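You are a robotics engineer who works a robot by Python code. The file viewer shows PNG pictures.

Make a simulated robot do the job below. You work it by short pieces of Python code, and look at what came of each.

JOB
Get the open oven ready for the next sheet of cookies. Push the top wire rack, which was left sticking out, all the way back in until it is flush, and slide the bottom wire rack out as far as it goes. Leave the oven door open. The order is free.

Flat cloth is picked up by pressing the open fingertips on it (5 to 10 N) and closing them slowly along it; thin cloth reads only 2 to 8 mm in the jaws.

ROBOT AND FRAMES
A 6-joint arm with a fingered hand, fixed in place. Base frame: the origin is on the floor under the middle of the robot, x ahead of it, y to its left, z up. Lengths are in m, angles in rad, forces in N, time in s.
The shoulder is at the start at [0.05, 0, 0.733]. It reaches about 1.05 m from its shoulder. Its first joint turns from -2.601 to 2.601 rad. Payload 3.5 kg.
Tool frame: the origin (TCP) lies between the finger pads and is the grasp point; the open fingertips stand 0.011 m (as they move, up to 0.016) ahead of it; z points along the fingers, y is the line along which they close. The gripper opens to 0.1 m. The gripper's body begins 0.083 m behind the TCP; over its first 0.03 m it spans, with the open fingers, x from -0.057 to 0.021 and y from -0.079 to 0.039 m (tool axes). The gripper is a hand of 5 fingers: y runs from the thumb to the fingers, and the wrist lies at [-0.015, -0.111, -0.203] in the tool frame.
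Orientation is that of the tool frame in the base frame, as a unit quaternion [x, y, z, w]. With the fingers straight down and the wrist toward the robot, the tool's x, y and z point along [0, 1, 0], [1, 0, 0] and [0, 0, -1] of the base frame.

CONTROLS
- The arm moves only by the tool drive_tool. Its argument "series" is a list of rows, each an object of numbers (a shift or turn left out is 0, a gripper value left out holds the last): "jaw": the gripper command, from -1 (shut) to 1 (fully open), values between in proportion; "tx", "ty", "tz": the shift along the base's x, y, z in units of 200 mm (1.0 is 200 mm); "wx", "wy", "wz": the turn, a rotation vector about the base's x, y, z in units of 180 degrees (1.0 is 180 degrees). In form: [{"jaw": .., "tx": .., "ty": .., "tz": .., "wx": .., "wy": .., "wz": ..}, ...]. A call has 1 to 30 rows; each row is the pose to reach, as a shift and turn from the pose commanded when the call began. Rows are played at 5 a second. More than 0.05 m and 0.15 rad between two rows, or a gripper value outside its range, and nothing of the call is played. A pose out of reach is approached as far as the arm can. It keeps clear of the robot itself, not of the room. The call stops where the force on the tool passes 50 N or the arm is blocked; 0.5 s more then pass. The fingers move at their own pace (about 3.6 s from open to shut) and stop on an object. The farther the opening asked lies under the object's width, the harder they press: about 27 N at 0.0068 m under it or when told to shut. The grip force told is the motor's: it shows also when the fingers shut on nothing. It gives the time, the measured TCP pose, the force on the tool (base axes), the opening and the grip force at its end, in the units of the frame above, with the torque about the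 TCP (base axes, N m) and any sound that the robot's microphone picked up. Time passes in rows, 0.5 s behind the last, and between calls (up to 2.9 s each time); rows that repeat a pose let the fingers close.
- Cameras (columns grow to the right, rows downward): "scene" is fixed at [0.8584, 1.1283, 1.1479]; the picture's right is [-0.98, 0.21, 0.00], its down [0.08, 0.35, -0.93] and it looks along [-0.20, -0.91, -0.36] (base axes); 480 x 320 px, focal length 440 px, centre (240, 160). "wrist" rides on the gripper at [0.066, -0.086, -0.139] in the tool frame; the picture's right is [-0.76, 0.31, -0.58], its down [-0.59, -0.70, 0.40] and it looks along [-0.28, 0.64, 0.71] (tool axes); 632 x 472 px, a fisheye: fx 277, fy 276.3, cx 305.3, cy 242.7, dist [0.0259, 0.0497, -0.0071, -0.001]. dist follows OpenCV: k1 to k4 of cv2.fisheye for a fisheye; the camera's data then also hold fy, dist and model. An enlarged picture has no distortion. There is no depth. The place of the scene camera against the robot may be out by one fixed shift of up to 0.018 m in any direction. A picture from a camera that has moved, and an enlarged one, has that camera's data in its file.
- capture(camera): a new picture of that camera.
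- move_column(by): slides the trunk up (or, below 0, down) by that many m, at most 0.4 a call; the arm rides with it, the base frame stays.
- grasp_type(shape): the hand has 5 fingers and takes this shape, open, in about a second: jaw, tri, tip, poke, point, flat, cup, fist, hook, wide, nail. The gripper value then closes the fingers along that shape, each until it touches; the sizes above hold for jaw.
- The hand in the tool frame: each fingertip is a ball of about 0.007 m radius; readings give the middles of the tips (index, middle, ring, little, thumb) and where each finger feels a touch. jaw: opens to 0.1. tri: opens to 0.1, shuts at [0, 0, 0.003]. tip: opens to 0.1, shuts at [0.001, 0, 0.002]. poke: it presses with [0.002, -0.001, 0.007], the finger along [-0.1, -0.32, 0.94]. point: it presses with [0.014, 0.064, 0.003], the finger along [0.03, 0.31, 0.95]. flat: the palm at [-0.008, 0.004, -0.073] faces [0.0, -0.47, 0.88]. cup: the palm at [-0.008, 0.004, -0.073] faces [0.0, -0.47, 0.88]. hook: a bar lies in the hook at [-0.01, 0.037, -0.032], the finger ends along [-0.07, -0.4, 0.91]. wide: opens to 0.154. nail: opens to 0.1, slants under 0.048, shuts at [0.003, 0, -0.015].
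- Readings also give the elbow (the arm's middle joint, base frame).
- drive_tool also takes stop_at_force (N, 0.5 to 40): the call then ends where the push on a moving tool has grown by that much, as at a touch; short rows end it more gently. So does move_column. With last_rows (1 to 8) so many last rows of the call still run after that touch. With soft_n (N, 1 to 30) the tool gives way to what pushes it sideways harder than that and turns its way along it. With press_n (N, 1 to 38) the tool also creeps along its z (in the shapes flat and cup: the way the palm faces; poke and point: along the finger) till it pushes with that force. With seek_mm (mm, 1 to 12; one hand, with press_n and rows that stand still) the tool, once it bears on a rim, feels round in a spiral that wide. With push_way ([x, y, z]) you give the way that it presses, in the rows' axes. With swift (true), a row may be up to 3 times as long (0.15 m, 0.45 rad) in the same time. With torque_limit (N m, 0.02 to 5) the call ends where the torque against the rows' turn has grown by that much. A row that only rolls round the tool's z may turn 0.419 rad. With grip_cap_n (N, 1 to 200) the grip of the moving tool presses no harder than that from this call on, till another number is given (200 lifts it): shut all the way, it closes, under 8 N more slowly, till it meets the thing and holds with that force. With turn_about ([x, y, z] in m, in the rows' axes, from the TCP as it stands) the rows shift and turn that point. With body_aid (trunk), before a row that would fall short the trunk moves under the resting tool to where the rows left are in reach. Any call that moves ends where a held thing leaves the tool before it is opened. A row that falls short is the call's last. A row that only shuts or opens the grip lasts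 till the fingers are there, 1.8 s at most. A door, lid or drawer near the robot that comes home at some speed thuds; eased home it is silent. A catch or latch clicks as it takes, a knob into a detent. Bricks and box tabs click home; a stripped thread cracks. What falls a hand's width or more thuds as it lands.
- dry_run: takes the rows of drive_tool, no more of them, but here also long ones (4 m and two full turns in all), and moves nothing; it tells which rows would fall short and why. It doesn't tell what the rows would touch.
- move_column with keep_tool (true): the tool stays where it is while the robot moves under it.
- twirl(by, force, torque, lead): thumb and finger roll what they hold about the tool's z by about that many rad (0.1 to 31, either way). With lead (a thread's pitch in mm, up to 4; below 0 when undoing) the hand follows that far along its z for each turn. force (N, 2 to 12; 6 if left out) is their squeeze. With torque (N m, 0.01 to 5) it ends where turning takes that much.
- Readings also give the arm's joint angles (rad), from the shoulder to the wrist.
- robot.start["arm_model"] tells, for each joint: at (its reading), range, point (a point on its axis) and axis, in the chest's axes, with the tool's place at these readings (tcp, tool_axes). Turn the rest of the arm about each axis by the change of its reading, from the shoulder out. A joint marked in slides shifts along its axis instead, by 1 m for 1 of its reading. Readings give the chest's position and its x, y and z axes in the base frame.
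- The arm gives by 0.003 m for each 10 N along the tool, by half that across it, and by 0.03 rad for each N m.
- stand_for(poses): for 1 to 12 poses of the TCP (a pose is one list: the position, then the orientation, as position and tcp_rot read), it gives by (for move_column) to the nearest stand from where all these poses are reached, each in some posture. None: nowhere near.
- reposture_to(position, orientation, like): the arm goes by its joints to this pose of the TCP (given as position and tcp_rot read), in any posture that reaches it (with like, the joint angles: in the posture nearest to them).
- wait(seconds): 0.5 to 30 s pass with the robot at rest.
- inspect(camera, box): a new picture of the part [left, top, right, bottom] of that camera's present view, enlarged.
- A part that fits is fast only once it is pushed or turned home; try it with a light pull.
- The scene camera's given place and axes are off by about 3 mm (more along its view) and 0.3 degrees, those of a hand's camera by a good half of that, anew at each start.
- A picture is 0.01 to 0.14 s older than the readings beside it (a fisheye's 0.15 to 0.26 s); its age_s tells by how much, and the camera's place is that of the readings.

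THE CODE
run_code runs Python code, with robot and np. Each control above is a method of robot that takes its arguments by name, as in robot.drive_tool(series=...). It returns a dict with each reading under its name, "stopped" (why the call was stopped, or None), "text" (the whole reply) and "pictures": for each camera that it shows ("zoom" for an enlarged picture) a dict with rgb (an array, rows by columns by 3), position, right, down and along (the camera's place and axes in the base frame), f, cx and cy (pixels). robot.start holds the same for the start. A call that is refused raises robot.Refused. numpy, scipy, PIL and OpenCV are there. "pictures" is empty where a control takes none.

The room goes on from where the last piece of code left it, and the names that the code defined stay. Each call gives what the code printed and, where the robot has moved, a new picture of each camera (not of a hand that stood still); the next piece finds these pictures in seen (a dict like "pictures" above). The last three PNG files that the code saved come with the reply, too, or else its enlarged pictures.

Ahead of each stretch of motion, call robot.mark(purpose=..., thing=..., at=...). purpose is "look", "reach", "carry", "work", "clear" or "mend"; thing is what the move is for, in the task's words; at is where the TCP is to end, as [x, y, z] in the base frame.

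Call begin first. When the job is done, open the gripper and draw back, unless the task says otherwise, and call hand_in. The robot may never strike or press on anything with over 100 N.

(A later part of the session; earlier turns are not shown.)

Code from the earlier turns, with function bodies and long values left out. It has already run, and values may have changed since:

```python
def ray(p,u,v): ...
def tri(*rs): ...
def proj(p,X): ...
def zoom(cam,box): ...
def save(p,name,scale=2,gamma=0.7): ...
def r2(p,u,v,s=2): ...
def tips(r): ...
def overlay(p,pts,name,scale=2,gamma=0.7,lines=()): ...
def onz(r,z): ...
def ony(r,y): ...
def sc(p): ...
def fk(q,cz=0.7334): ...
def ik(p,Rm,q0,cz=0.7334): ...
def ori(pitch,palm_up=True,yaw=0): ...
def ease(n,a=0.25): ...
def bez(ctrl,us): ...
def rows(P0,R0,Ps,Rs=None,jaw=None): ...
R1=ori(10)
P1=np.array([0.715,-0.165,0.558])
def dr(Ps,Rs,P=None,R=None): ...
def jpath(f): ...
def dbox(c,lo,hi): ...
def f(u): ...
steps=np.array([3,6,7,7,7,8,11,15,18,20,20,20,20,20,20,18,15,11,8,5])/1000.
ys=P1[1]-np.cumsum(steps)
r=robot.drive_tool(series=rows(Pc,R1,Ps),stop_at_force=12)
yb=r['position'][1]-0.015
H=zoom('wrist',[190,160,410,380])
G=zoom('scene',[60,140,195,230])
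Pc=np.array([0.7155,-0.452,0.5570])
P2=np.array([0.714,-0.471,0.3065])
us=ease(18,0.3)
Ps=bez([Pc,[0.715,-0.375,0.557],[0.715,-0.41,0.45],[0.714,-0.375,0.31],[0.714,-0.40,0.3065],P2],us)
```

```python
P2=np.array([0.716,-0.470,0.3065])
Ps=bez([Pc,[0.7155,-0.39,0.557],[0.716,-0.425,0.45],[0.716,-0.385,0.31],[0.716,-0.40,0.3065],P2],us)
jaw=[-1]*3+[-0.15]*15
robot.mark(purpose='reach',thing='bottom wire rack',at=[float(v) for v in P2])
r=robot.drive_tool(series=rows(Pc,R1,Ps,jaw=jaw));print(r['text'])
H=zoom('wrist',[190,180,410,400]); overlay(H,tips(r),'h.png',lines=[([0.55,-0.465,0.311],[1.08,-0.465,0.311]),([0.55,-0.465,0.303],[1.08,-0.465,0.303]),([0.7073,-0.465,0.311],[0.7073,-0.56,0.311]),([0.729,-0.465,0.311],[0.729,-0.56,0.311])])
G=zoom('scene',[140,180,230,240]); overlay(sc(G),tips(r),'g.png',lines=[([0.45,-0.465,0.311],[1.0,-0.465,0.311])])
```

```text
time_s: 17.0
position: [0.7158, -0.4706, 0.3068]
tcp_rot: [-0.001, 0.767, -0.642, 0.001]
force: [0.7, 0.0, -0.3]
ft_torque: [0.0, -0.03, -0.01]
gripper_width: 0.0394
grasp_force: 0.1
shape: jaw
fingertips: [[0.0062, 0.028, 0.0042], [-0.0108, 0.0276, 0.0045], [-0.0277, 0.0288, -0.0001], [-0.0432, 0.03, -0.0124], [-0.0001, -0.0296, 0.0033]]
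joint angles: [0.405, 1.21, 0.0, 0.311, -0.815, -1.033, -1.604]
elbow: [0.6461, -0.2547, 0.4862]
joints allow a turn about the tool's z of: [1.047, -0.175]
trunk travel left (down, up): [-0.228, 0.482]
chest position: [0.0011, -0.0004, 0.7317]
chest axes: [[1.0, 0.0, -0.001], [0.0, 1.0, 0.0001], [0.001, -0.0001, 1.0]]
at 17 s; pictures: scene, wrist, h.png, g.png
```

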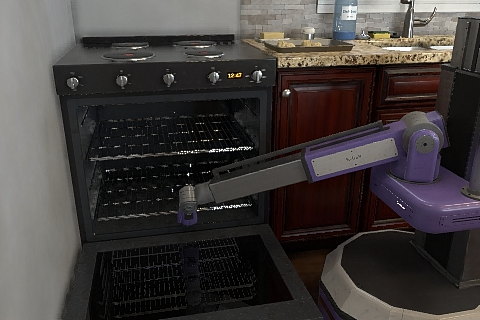

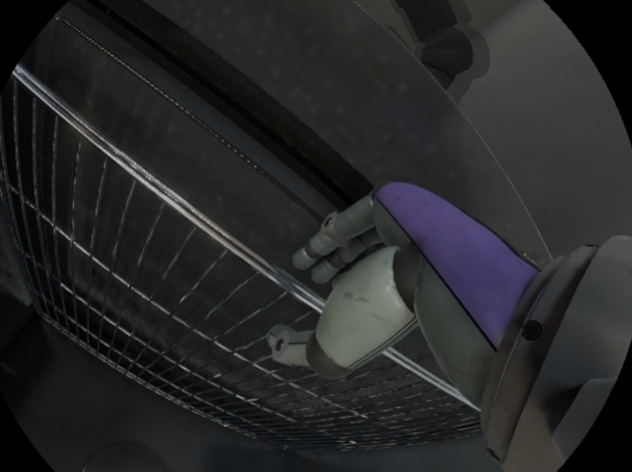

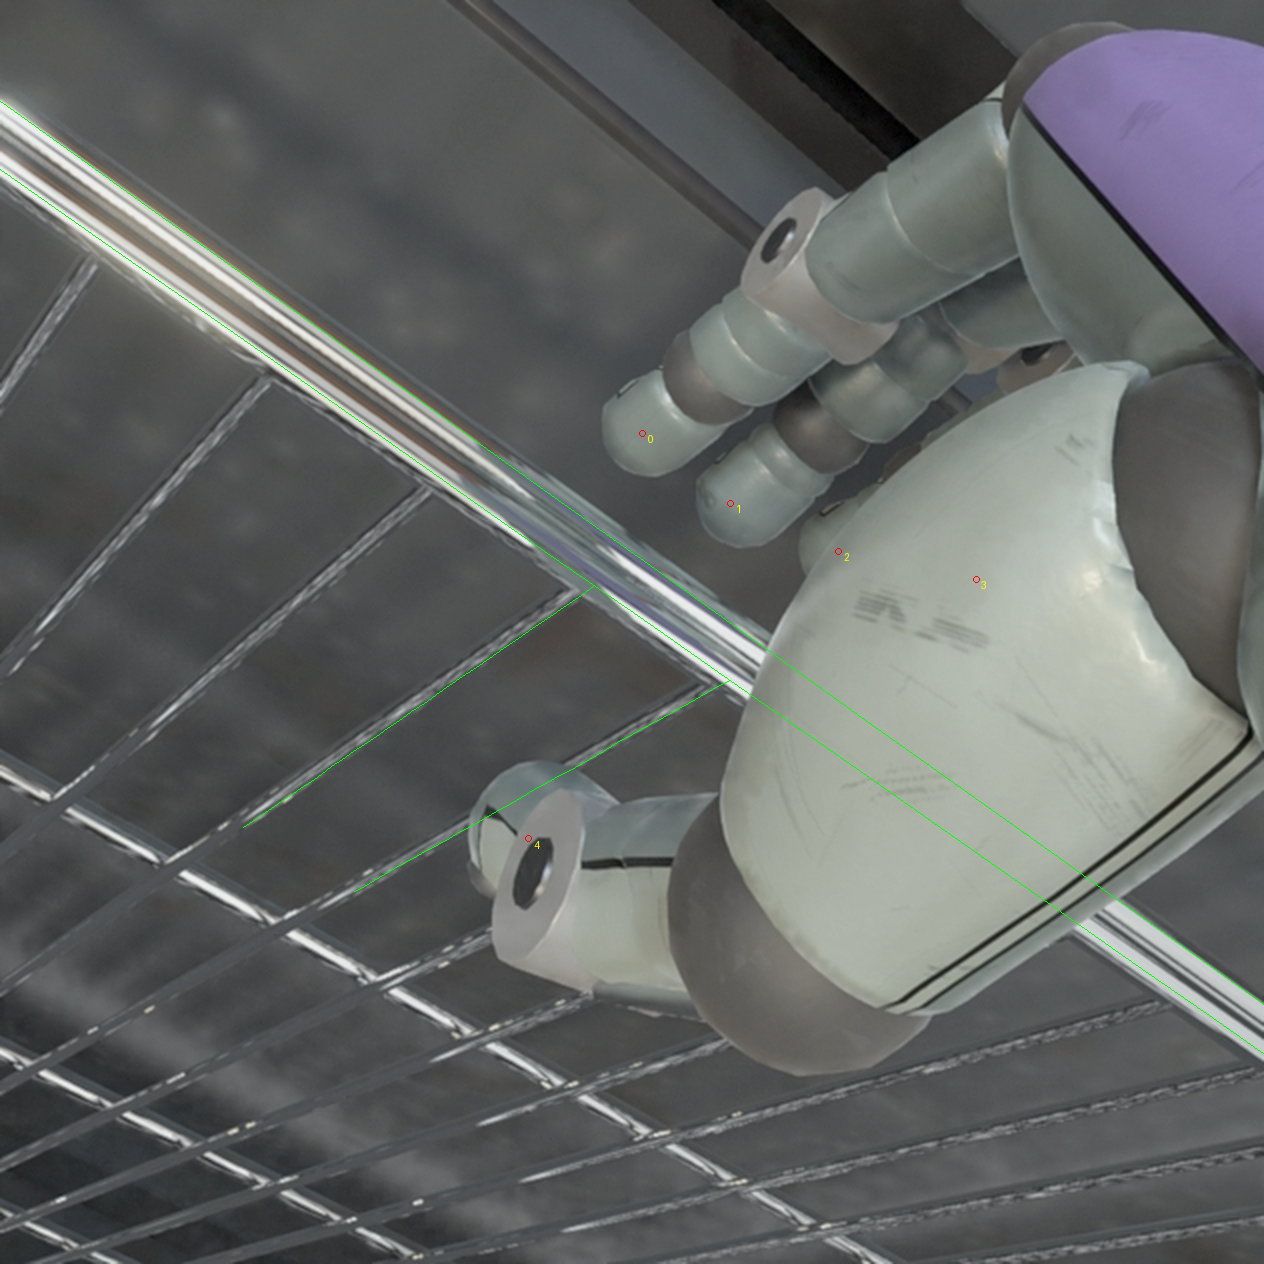

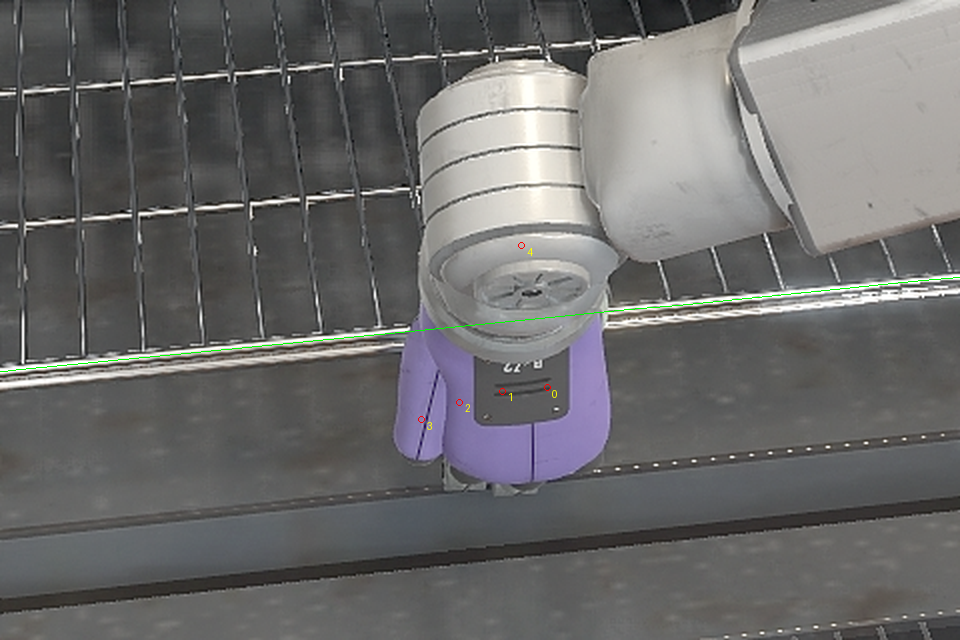

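```python
Pc=P2.copy()
r=robot.drive_tool(series=[dict(jaw=-1)]);print(r['text'])
H=zoom('wrist',[220,210,380,370]); overlay(H,tips(r),'h.png',lines=[([0.55,-0.465,0.306],[1.08,-0.465,0.306])])
print(robot.dry_run(series=rows(Pc,R1,[Pc+[0,0.03*i,0] for i in range(1,19)]))['text'])
```

```text
time_s: 19.2
position: [0.7179, -0.4728, 0.3072]
tcp_rot: [-0.004, 0.765, -0.644, 0.002]
force: [2.9, 0.2, -0.1]
mean force: [0.15, 0.28, 0.05]
ft_torque: [-0.13, 0.08, 0.04]
gripper_width: 0.0022
grasp_force: 26.6
shape: jaw
fingertips: [[0.0078, 0.0102, 0.0035], [-0.01, 0.0089, 0.0045], [-0.0279, 0.0113, 0.0007], [-0.0429, 0.0086, -0.012], [0.0009, -0.0105, 0.0016]]
touch: [[0.0077, 0.0069, -0.0029], [-0.009, 0.0072, -0.002], [-0.0279, 0.0067, -0.0014], [-0.0423, 0.0073, -0.0069], [0.0009, -0.0058, 0.0034]]
joint angles: [0.403, 1.208, 0.0, 0.312, -0.82, -1.033, -1.607]
elbow: [0.6477, -0.2532, 0.4919]
joints allow a turn about the tool's z of: [1.047, -0.175]
trunk travel left (down, up): [-0.228, 0.482]
chest position: [0.0012, -0.0004, 0.7316]
chest axes: [[1.0, 0.0, -0.001], [0.0, 1.0, 0.0001], [0.001, -0.0001, 1.0]]
every row is in reach
fingertips at the last pose, as now bent (base frame): [[0.709, 0.066, 0.296], [0.727, 0.065, 0.297], [0.745, 0.069, 0.296], [0.76, 0.081, 0.3], [0.716, 0.064, 0.316]]
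at 19 s; pictures: scene, wrist, h.png
```

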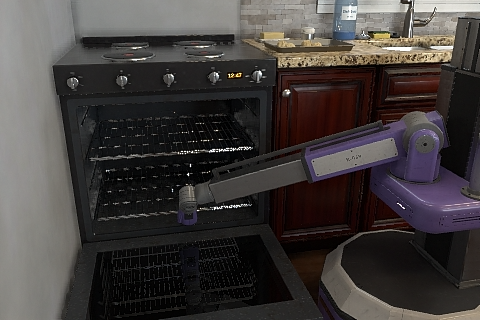

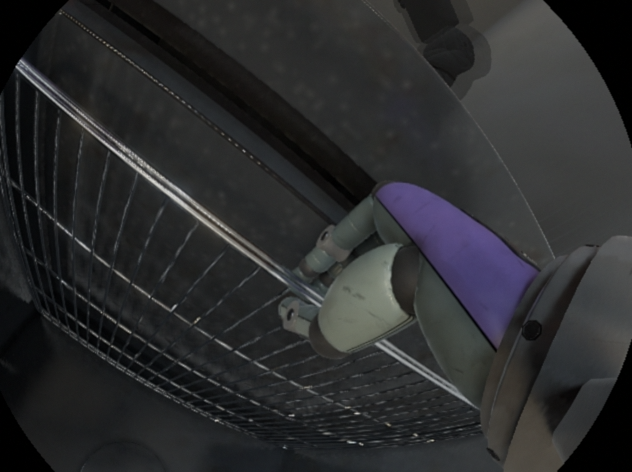

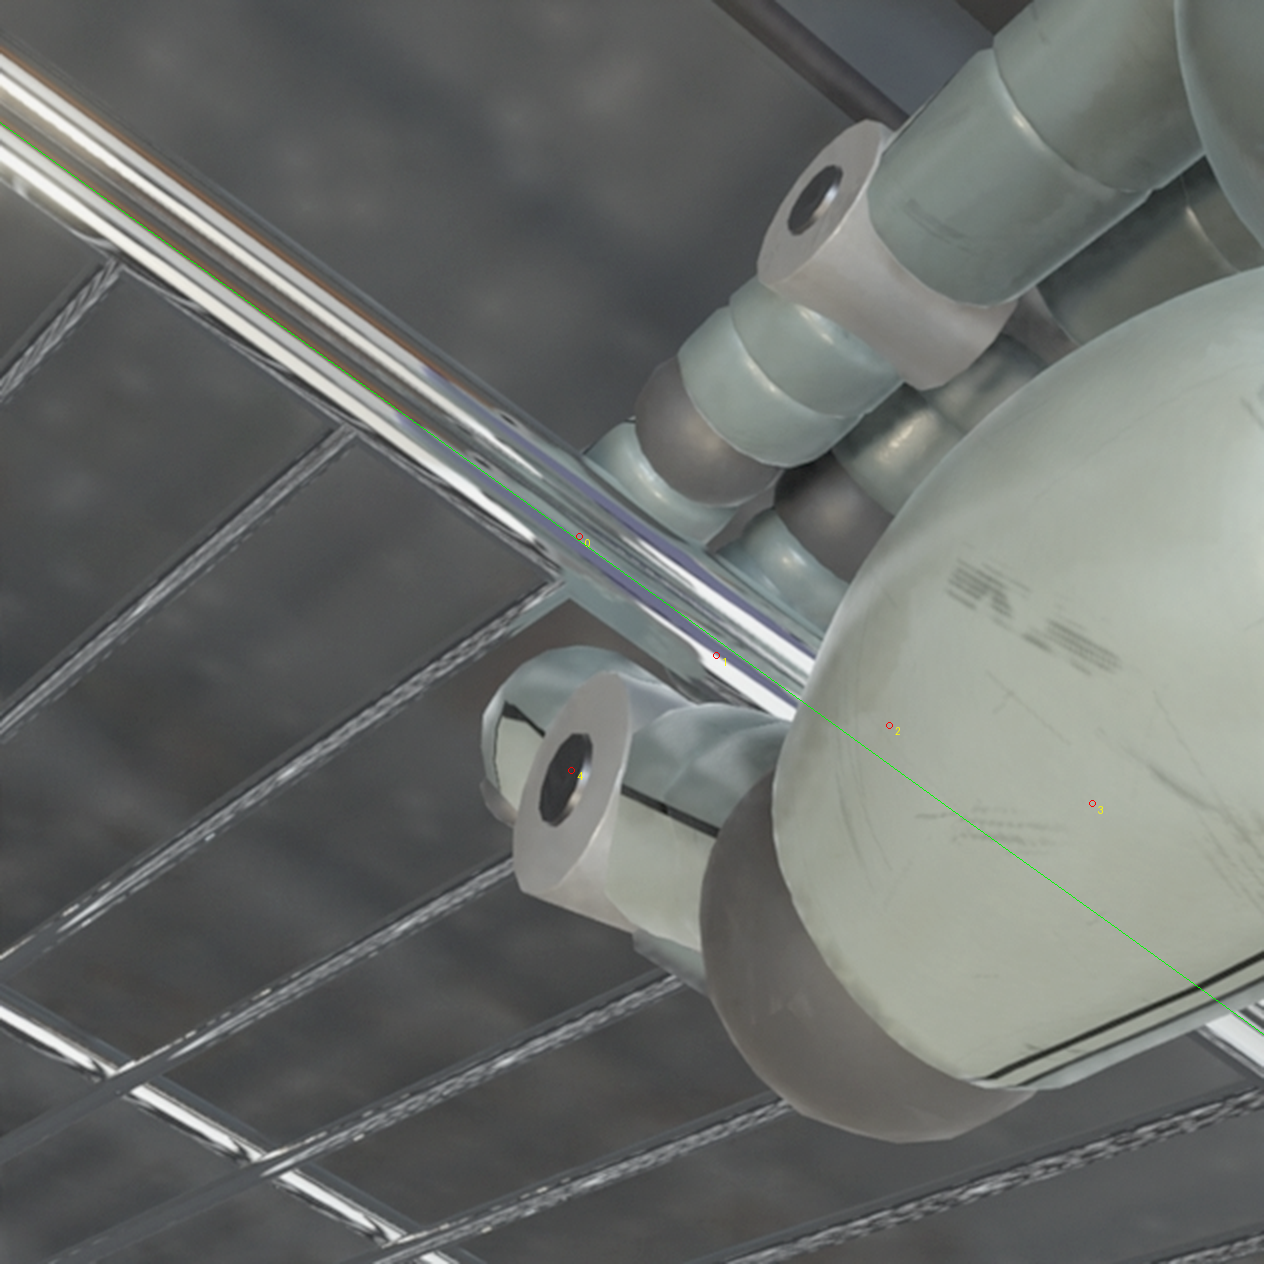

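```python
robot.mark(purpose='work',thing='bottom wire rack',at=[0.716,-0.25,0.3065])
Ps=np.array([Pc+[0,0.22*u,0] for u in ease(16,0.3)])
r=robot.drive_tool(series=rows(Pc,R1,Ps));print(r['text']);Pc=Ps[-1]
H=zoom('wrist',[220,210,380,370]); overlay(H,tips(r),'h.png',scale=1,lines=[([0.55,-0.245,0.306],[1.08,-0.245,0.306])])
```

```text
time_s: 22.6
position: [0.7156, -0.253, 0.3075]
tcp_rot: [-0.004, 0.764, -0.645, 0.0]
force: [1.5, -1.5, -0.7]
ft_torque: [-0.18, 0.24, 0.1]
gripper_width: 0.006
grasp_force: 26.8
shape: jaw
fingertips: [[0.0055, 0.0093, 0.0019], [-0.01, 0.0092, 0.0038], [-0.0271, 0.0113, 0.0005], [-0.0421, 0.0078, -0.0116], [0.0009, -0.0105, 0.0016]]
touch: [[0.0053, 0.0074, -0.0011], [-0.0105, 0.0069, -0.002], [-0.0266, 0.0073, -0.0023], [-0.0422, 0.0076, -0.0075], [0.0003, -0.0057, 0.0034]]
joint angles: [0.106, 1.182, 0.0, 0.26, -0.812, -1.218, -1.375]
elbow: [0.6402, -0.0625, 0.4907]
joints allow a turn about the tool's z of: [2.269, -0.698]
trunk travel left (down, up): [-0.228, 0.482]
chest position: [0.0013, -0.0001, 0.7317]
chest axes: [[1.0, 0.0, -0.0013], [0.0, 1.0, -0.0003], [0.0013, 0.0003, 1.0]]
at 23 s; pictures: scene, wrist, h.png
```

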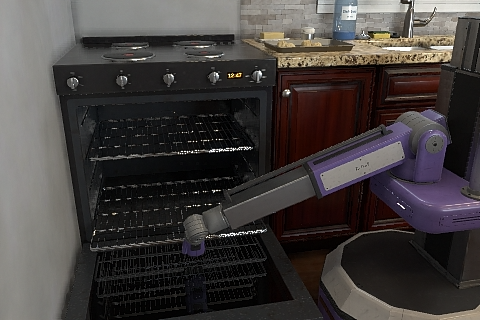

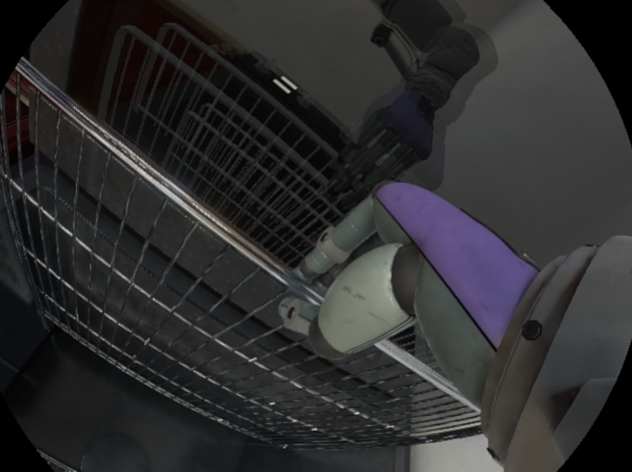

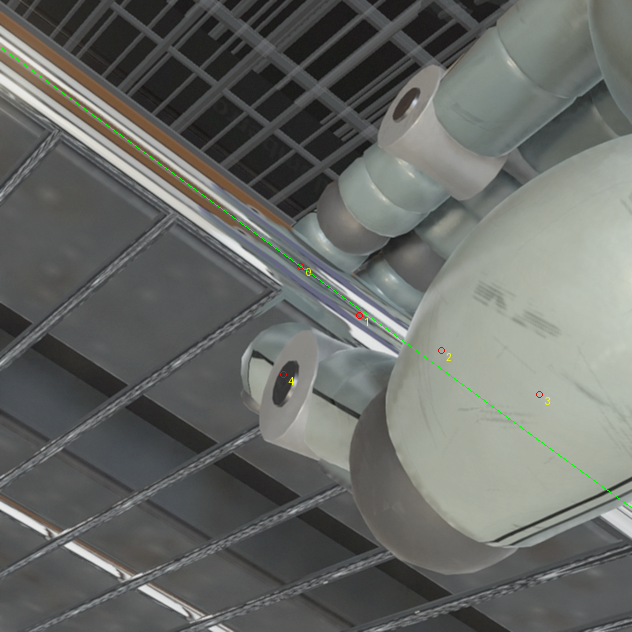

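```python
robot.mark(purpose='work',thing='bottom wire rack',at=[0.716,-0.13,0.3065])
Ps=np.array([Pc+[0,0.005*i,0] for i in range(1,31)])
r=robot.drive_tool(series=rows(Pc,R1,Ps),stop_at_force=12);print(r['text'])
yb=r['position'][1]+0.008
H=zoom('wrist',[220,210,380,370]); overlay(H,tips(r),'h.png',scale=1,lines=[([0.55,yb,0.306],[1.08,yb,0.306])])
G=zoom('scene',[60,150,300,310]); overlay(sc(G),tips(r),'g.png',lines=[([0.45,yb,0.311],[1.0,yb,0.311])])
```

```text
time_s: 25.3
position: [0.7154, -0.2123, 0.3065]
tcp_rot: [-0.005, 0.762, -0.647, -0.002]
force: [2.6, -5.8, 0.4]
ft_torque: [-0.16, 0.14, 0.08]
gripper_width: 0.006
grasp_force: 26.5
shape: jaw
fingertips: [[0.0023, 0.0103, 0.0024], [-0.0094, 0.009, 0.0037], [-0.0274, 0.0117, -0.0002], [-0.0429, 0.0072, -0.0128], [-0.0002, -0.0106, 0.002]]
touch: [[0.0016, 0.0076, -0.0022], [-0.0095, 0.0065, -0.001], [-0.0279, 0.0075, -0.0013], [-0.0429, 0.0067, -0.0072], [-0.0003, -0.0053, 0.0026]]
joint angles: [0.045, 1.178, 0.0, 0.257, -0.808, -1.262, -1.333]
elbow: [0.6369, -0.0269, 0.4885]
joints allow a turn about the tool's z of: [2.967, -0.698]
trunk travel left (down, up): [-0.228, 0.482]
chest position: [0.0012, 0.0001, 0.7316]
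chest axes: [[1.0, 0.0004, -0.0011], [-0.0004, 1.0, -0.0004], [0.0011, 0.0004, 1.0]]
stopped in row 11: the force on the tool changed by as much as was asked; the commanded pose now lies on the row's line, as far along as the tool got
at 25 s; pictures: scene, wrist, h.png, g.png
```

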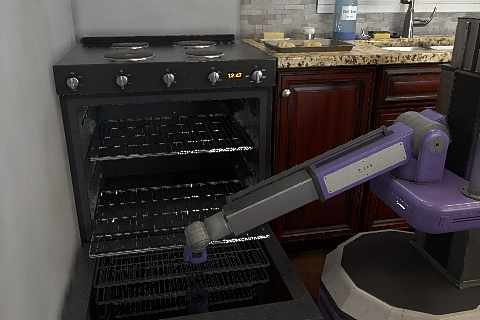

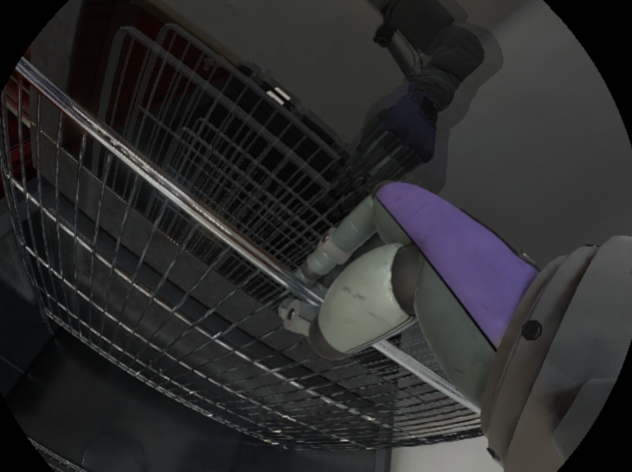

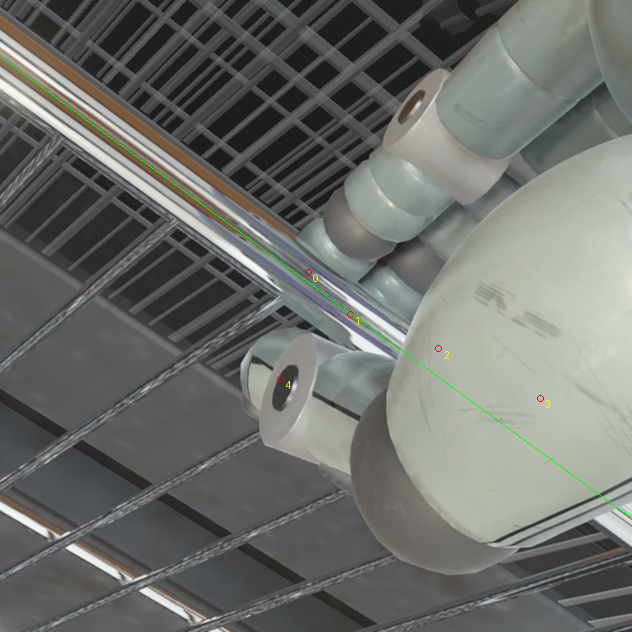

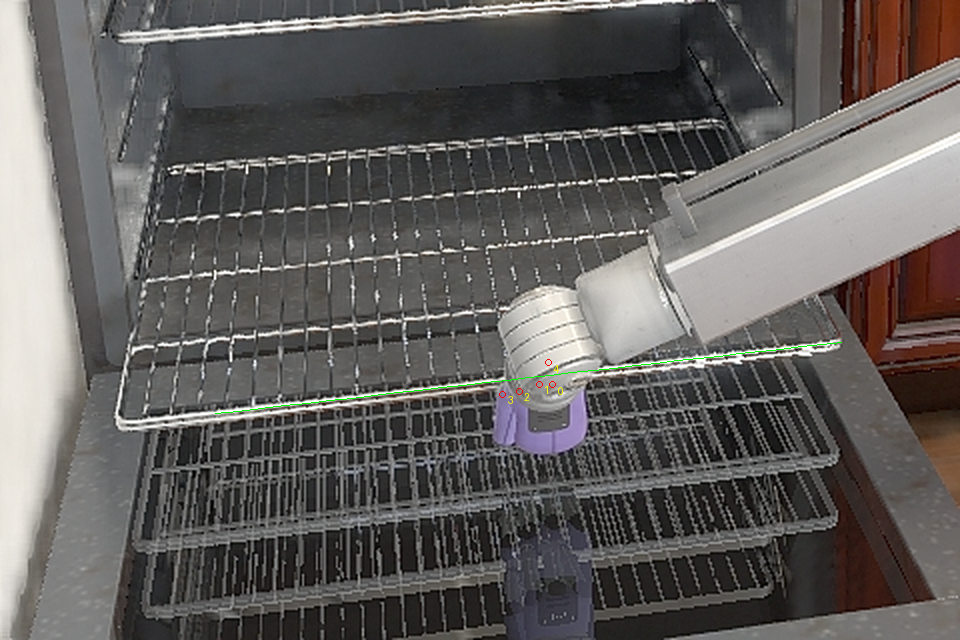

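```python
Pc=np.array([0.716,-0.2115,0.3065]);P3=np.array([0.70,-0.08,0.47])
Ps=np.vstack([[Pc],bez([Pc,[0.716,-0.14,0.3065],[0.71,-0.10,0.34],P3],ease(12,0.3))])
ser=rows(Pc,R1,Ps,jaw=-0.1)
t=robot.dry_run(series=ser)['text'];print(t)
if t.startswith('every row'):
    robot.mark(purpose='clear',thing='bottom wire rack',at=[float(v) for v in P3])
    for row in ser[8:]: row['jaw']=1.0
    r=robot.drive_tool(series=ser);print(r['text'])
    ln=[([0.5,-0.2045,0.311],[1.0,-0.2045,0.311]),([0.5,-0.465,0.5605],[1.0,-0.465,0.5605])]
    G=zoom('scene',[60,125,285,275]); overlay(sc(G),tips(r),'g.png',lines=ln)
    H=zoom('wrist',[110,130,450,470]); overlay(H,tips(r),'h.png',lines=ln)
```

```text
every row is in reach
fingertips at the last pose, as now bent (base frame): [[0.699, -0.08, 0.46], [0.711, -0.083, 0.461], [0.728, -0.078, 0.458], [0.744, -0.067, 0.465], [0.701, -0.084, 0.48]]
time_s: 30.4
position: [0.6994, -0.0808, 0.4714]
tcp_rot: [0.001, 0.767, -0.641, 0.001]
force: [-0.8, -0.5, 0.1]
ft_torque: [0.02, -0.03, -0.01]
gripper_width: 0.1001
grasp_force: 0.0
shape: jaw
fingertips: [[0.0059, 0.0547, 0.0002], [-0.0115, 0.0571, 0.0039], [-0.0284, 0.0574, 0.0006], [-0.0436, 0.0536, -0.021], [0.0004, -0.0583, 0.003]]
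joint angles: [-0.148, 1.401, 0.0, 0.201, -0.737, -1.545, -1.344]
elbow: [0.6188, 0.087, 0.6334]
joints allow a turn about the tool's z of: [3.142, 0.0]
trunk travel left (down, up): [-0.228, 0.482]
chest position: [0.0008, 0.0009, 0.7326]
chest axes: [[1.0, 0.0, -0.0009], [0.0, 1.0, -0.0008], [0.0009, 0.0008, 1.0]]
at 30 s; pictures: scene, wrist, g.png, h.png
```

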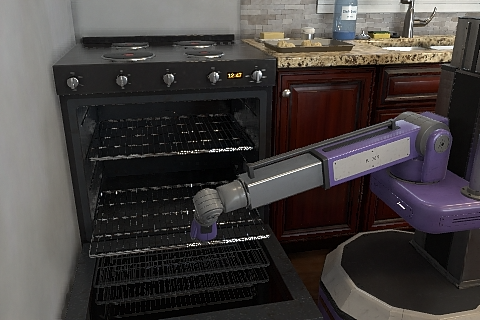

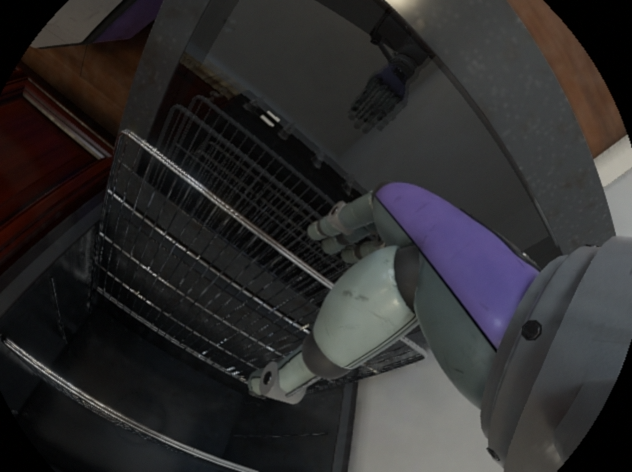

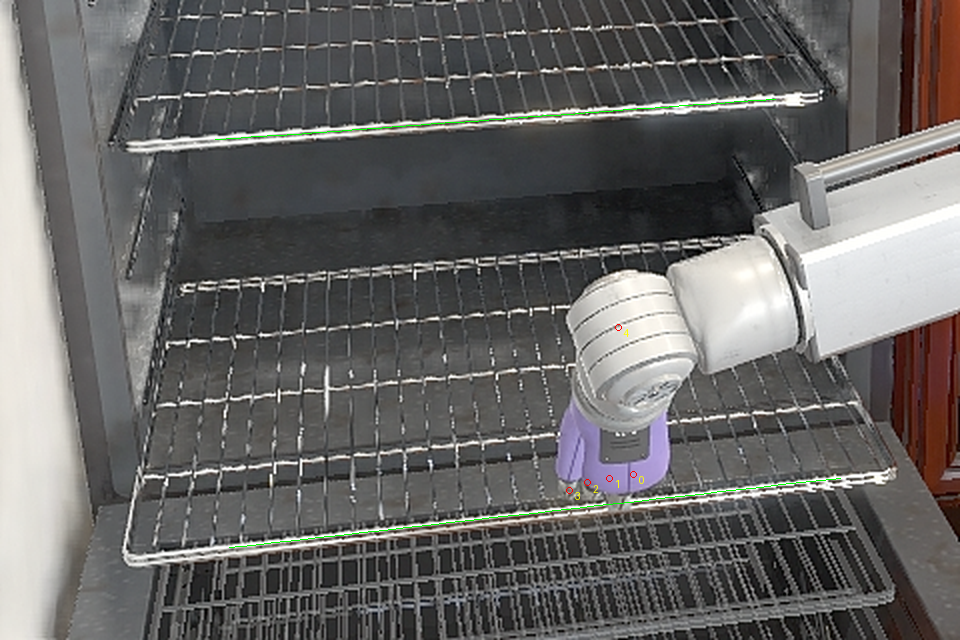

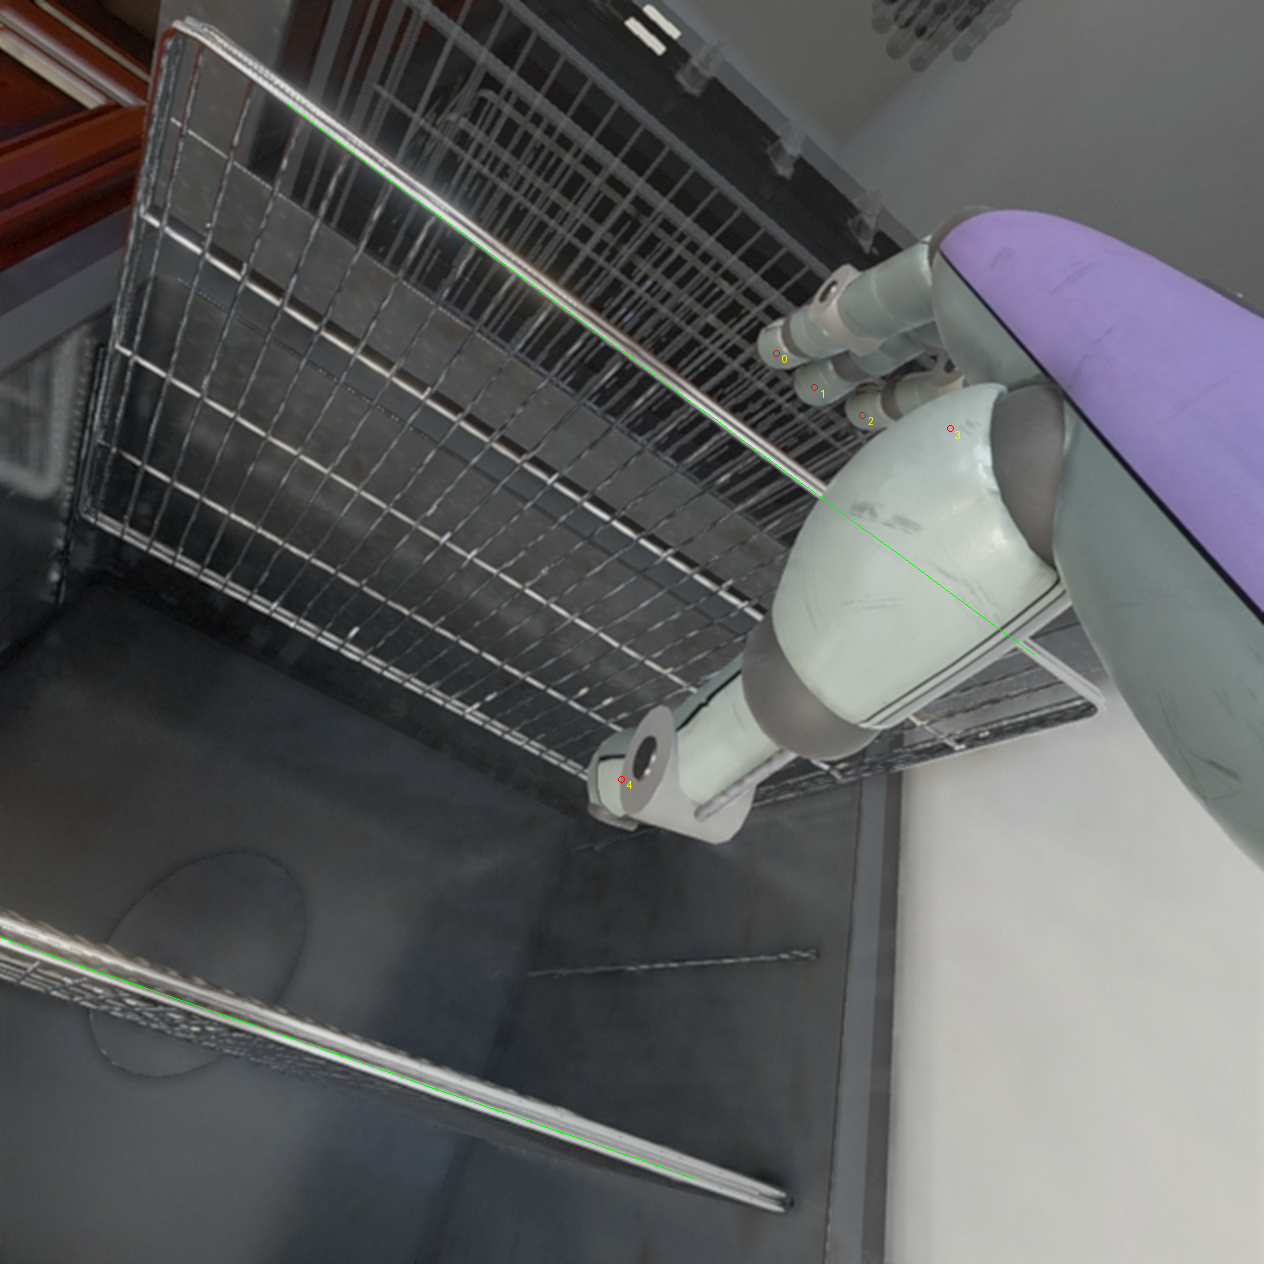

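Request:
hand_in()

```text
Handed in.
```

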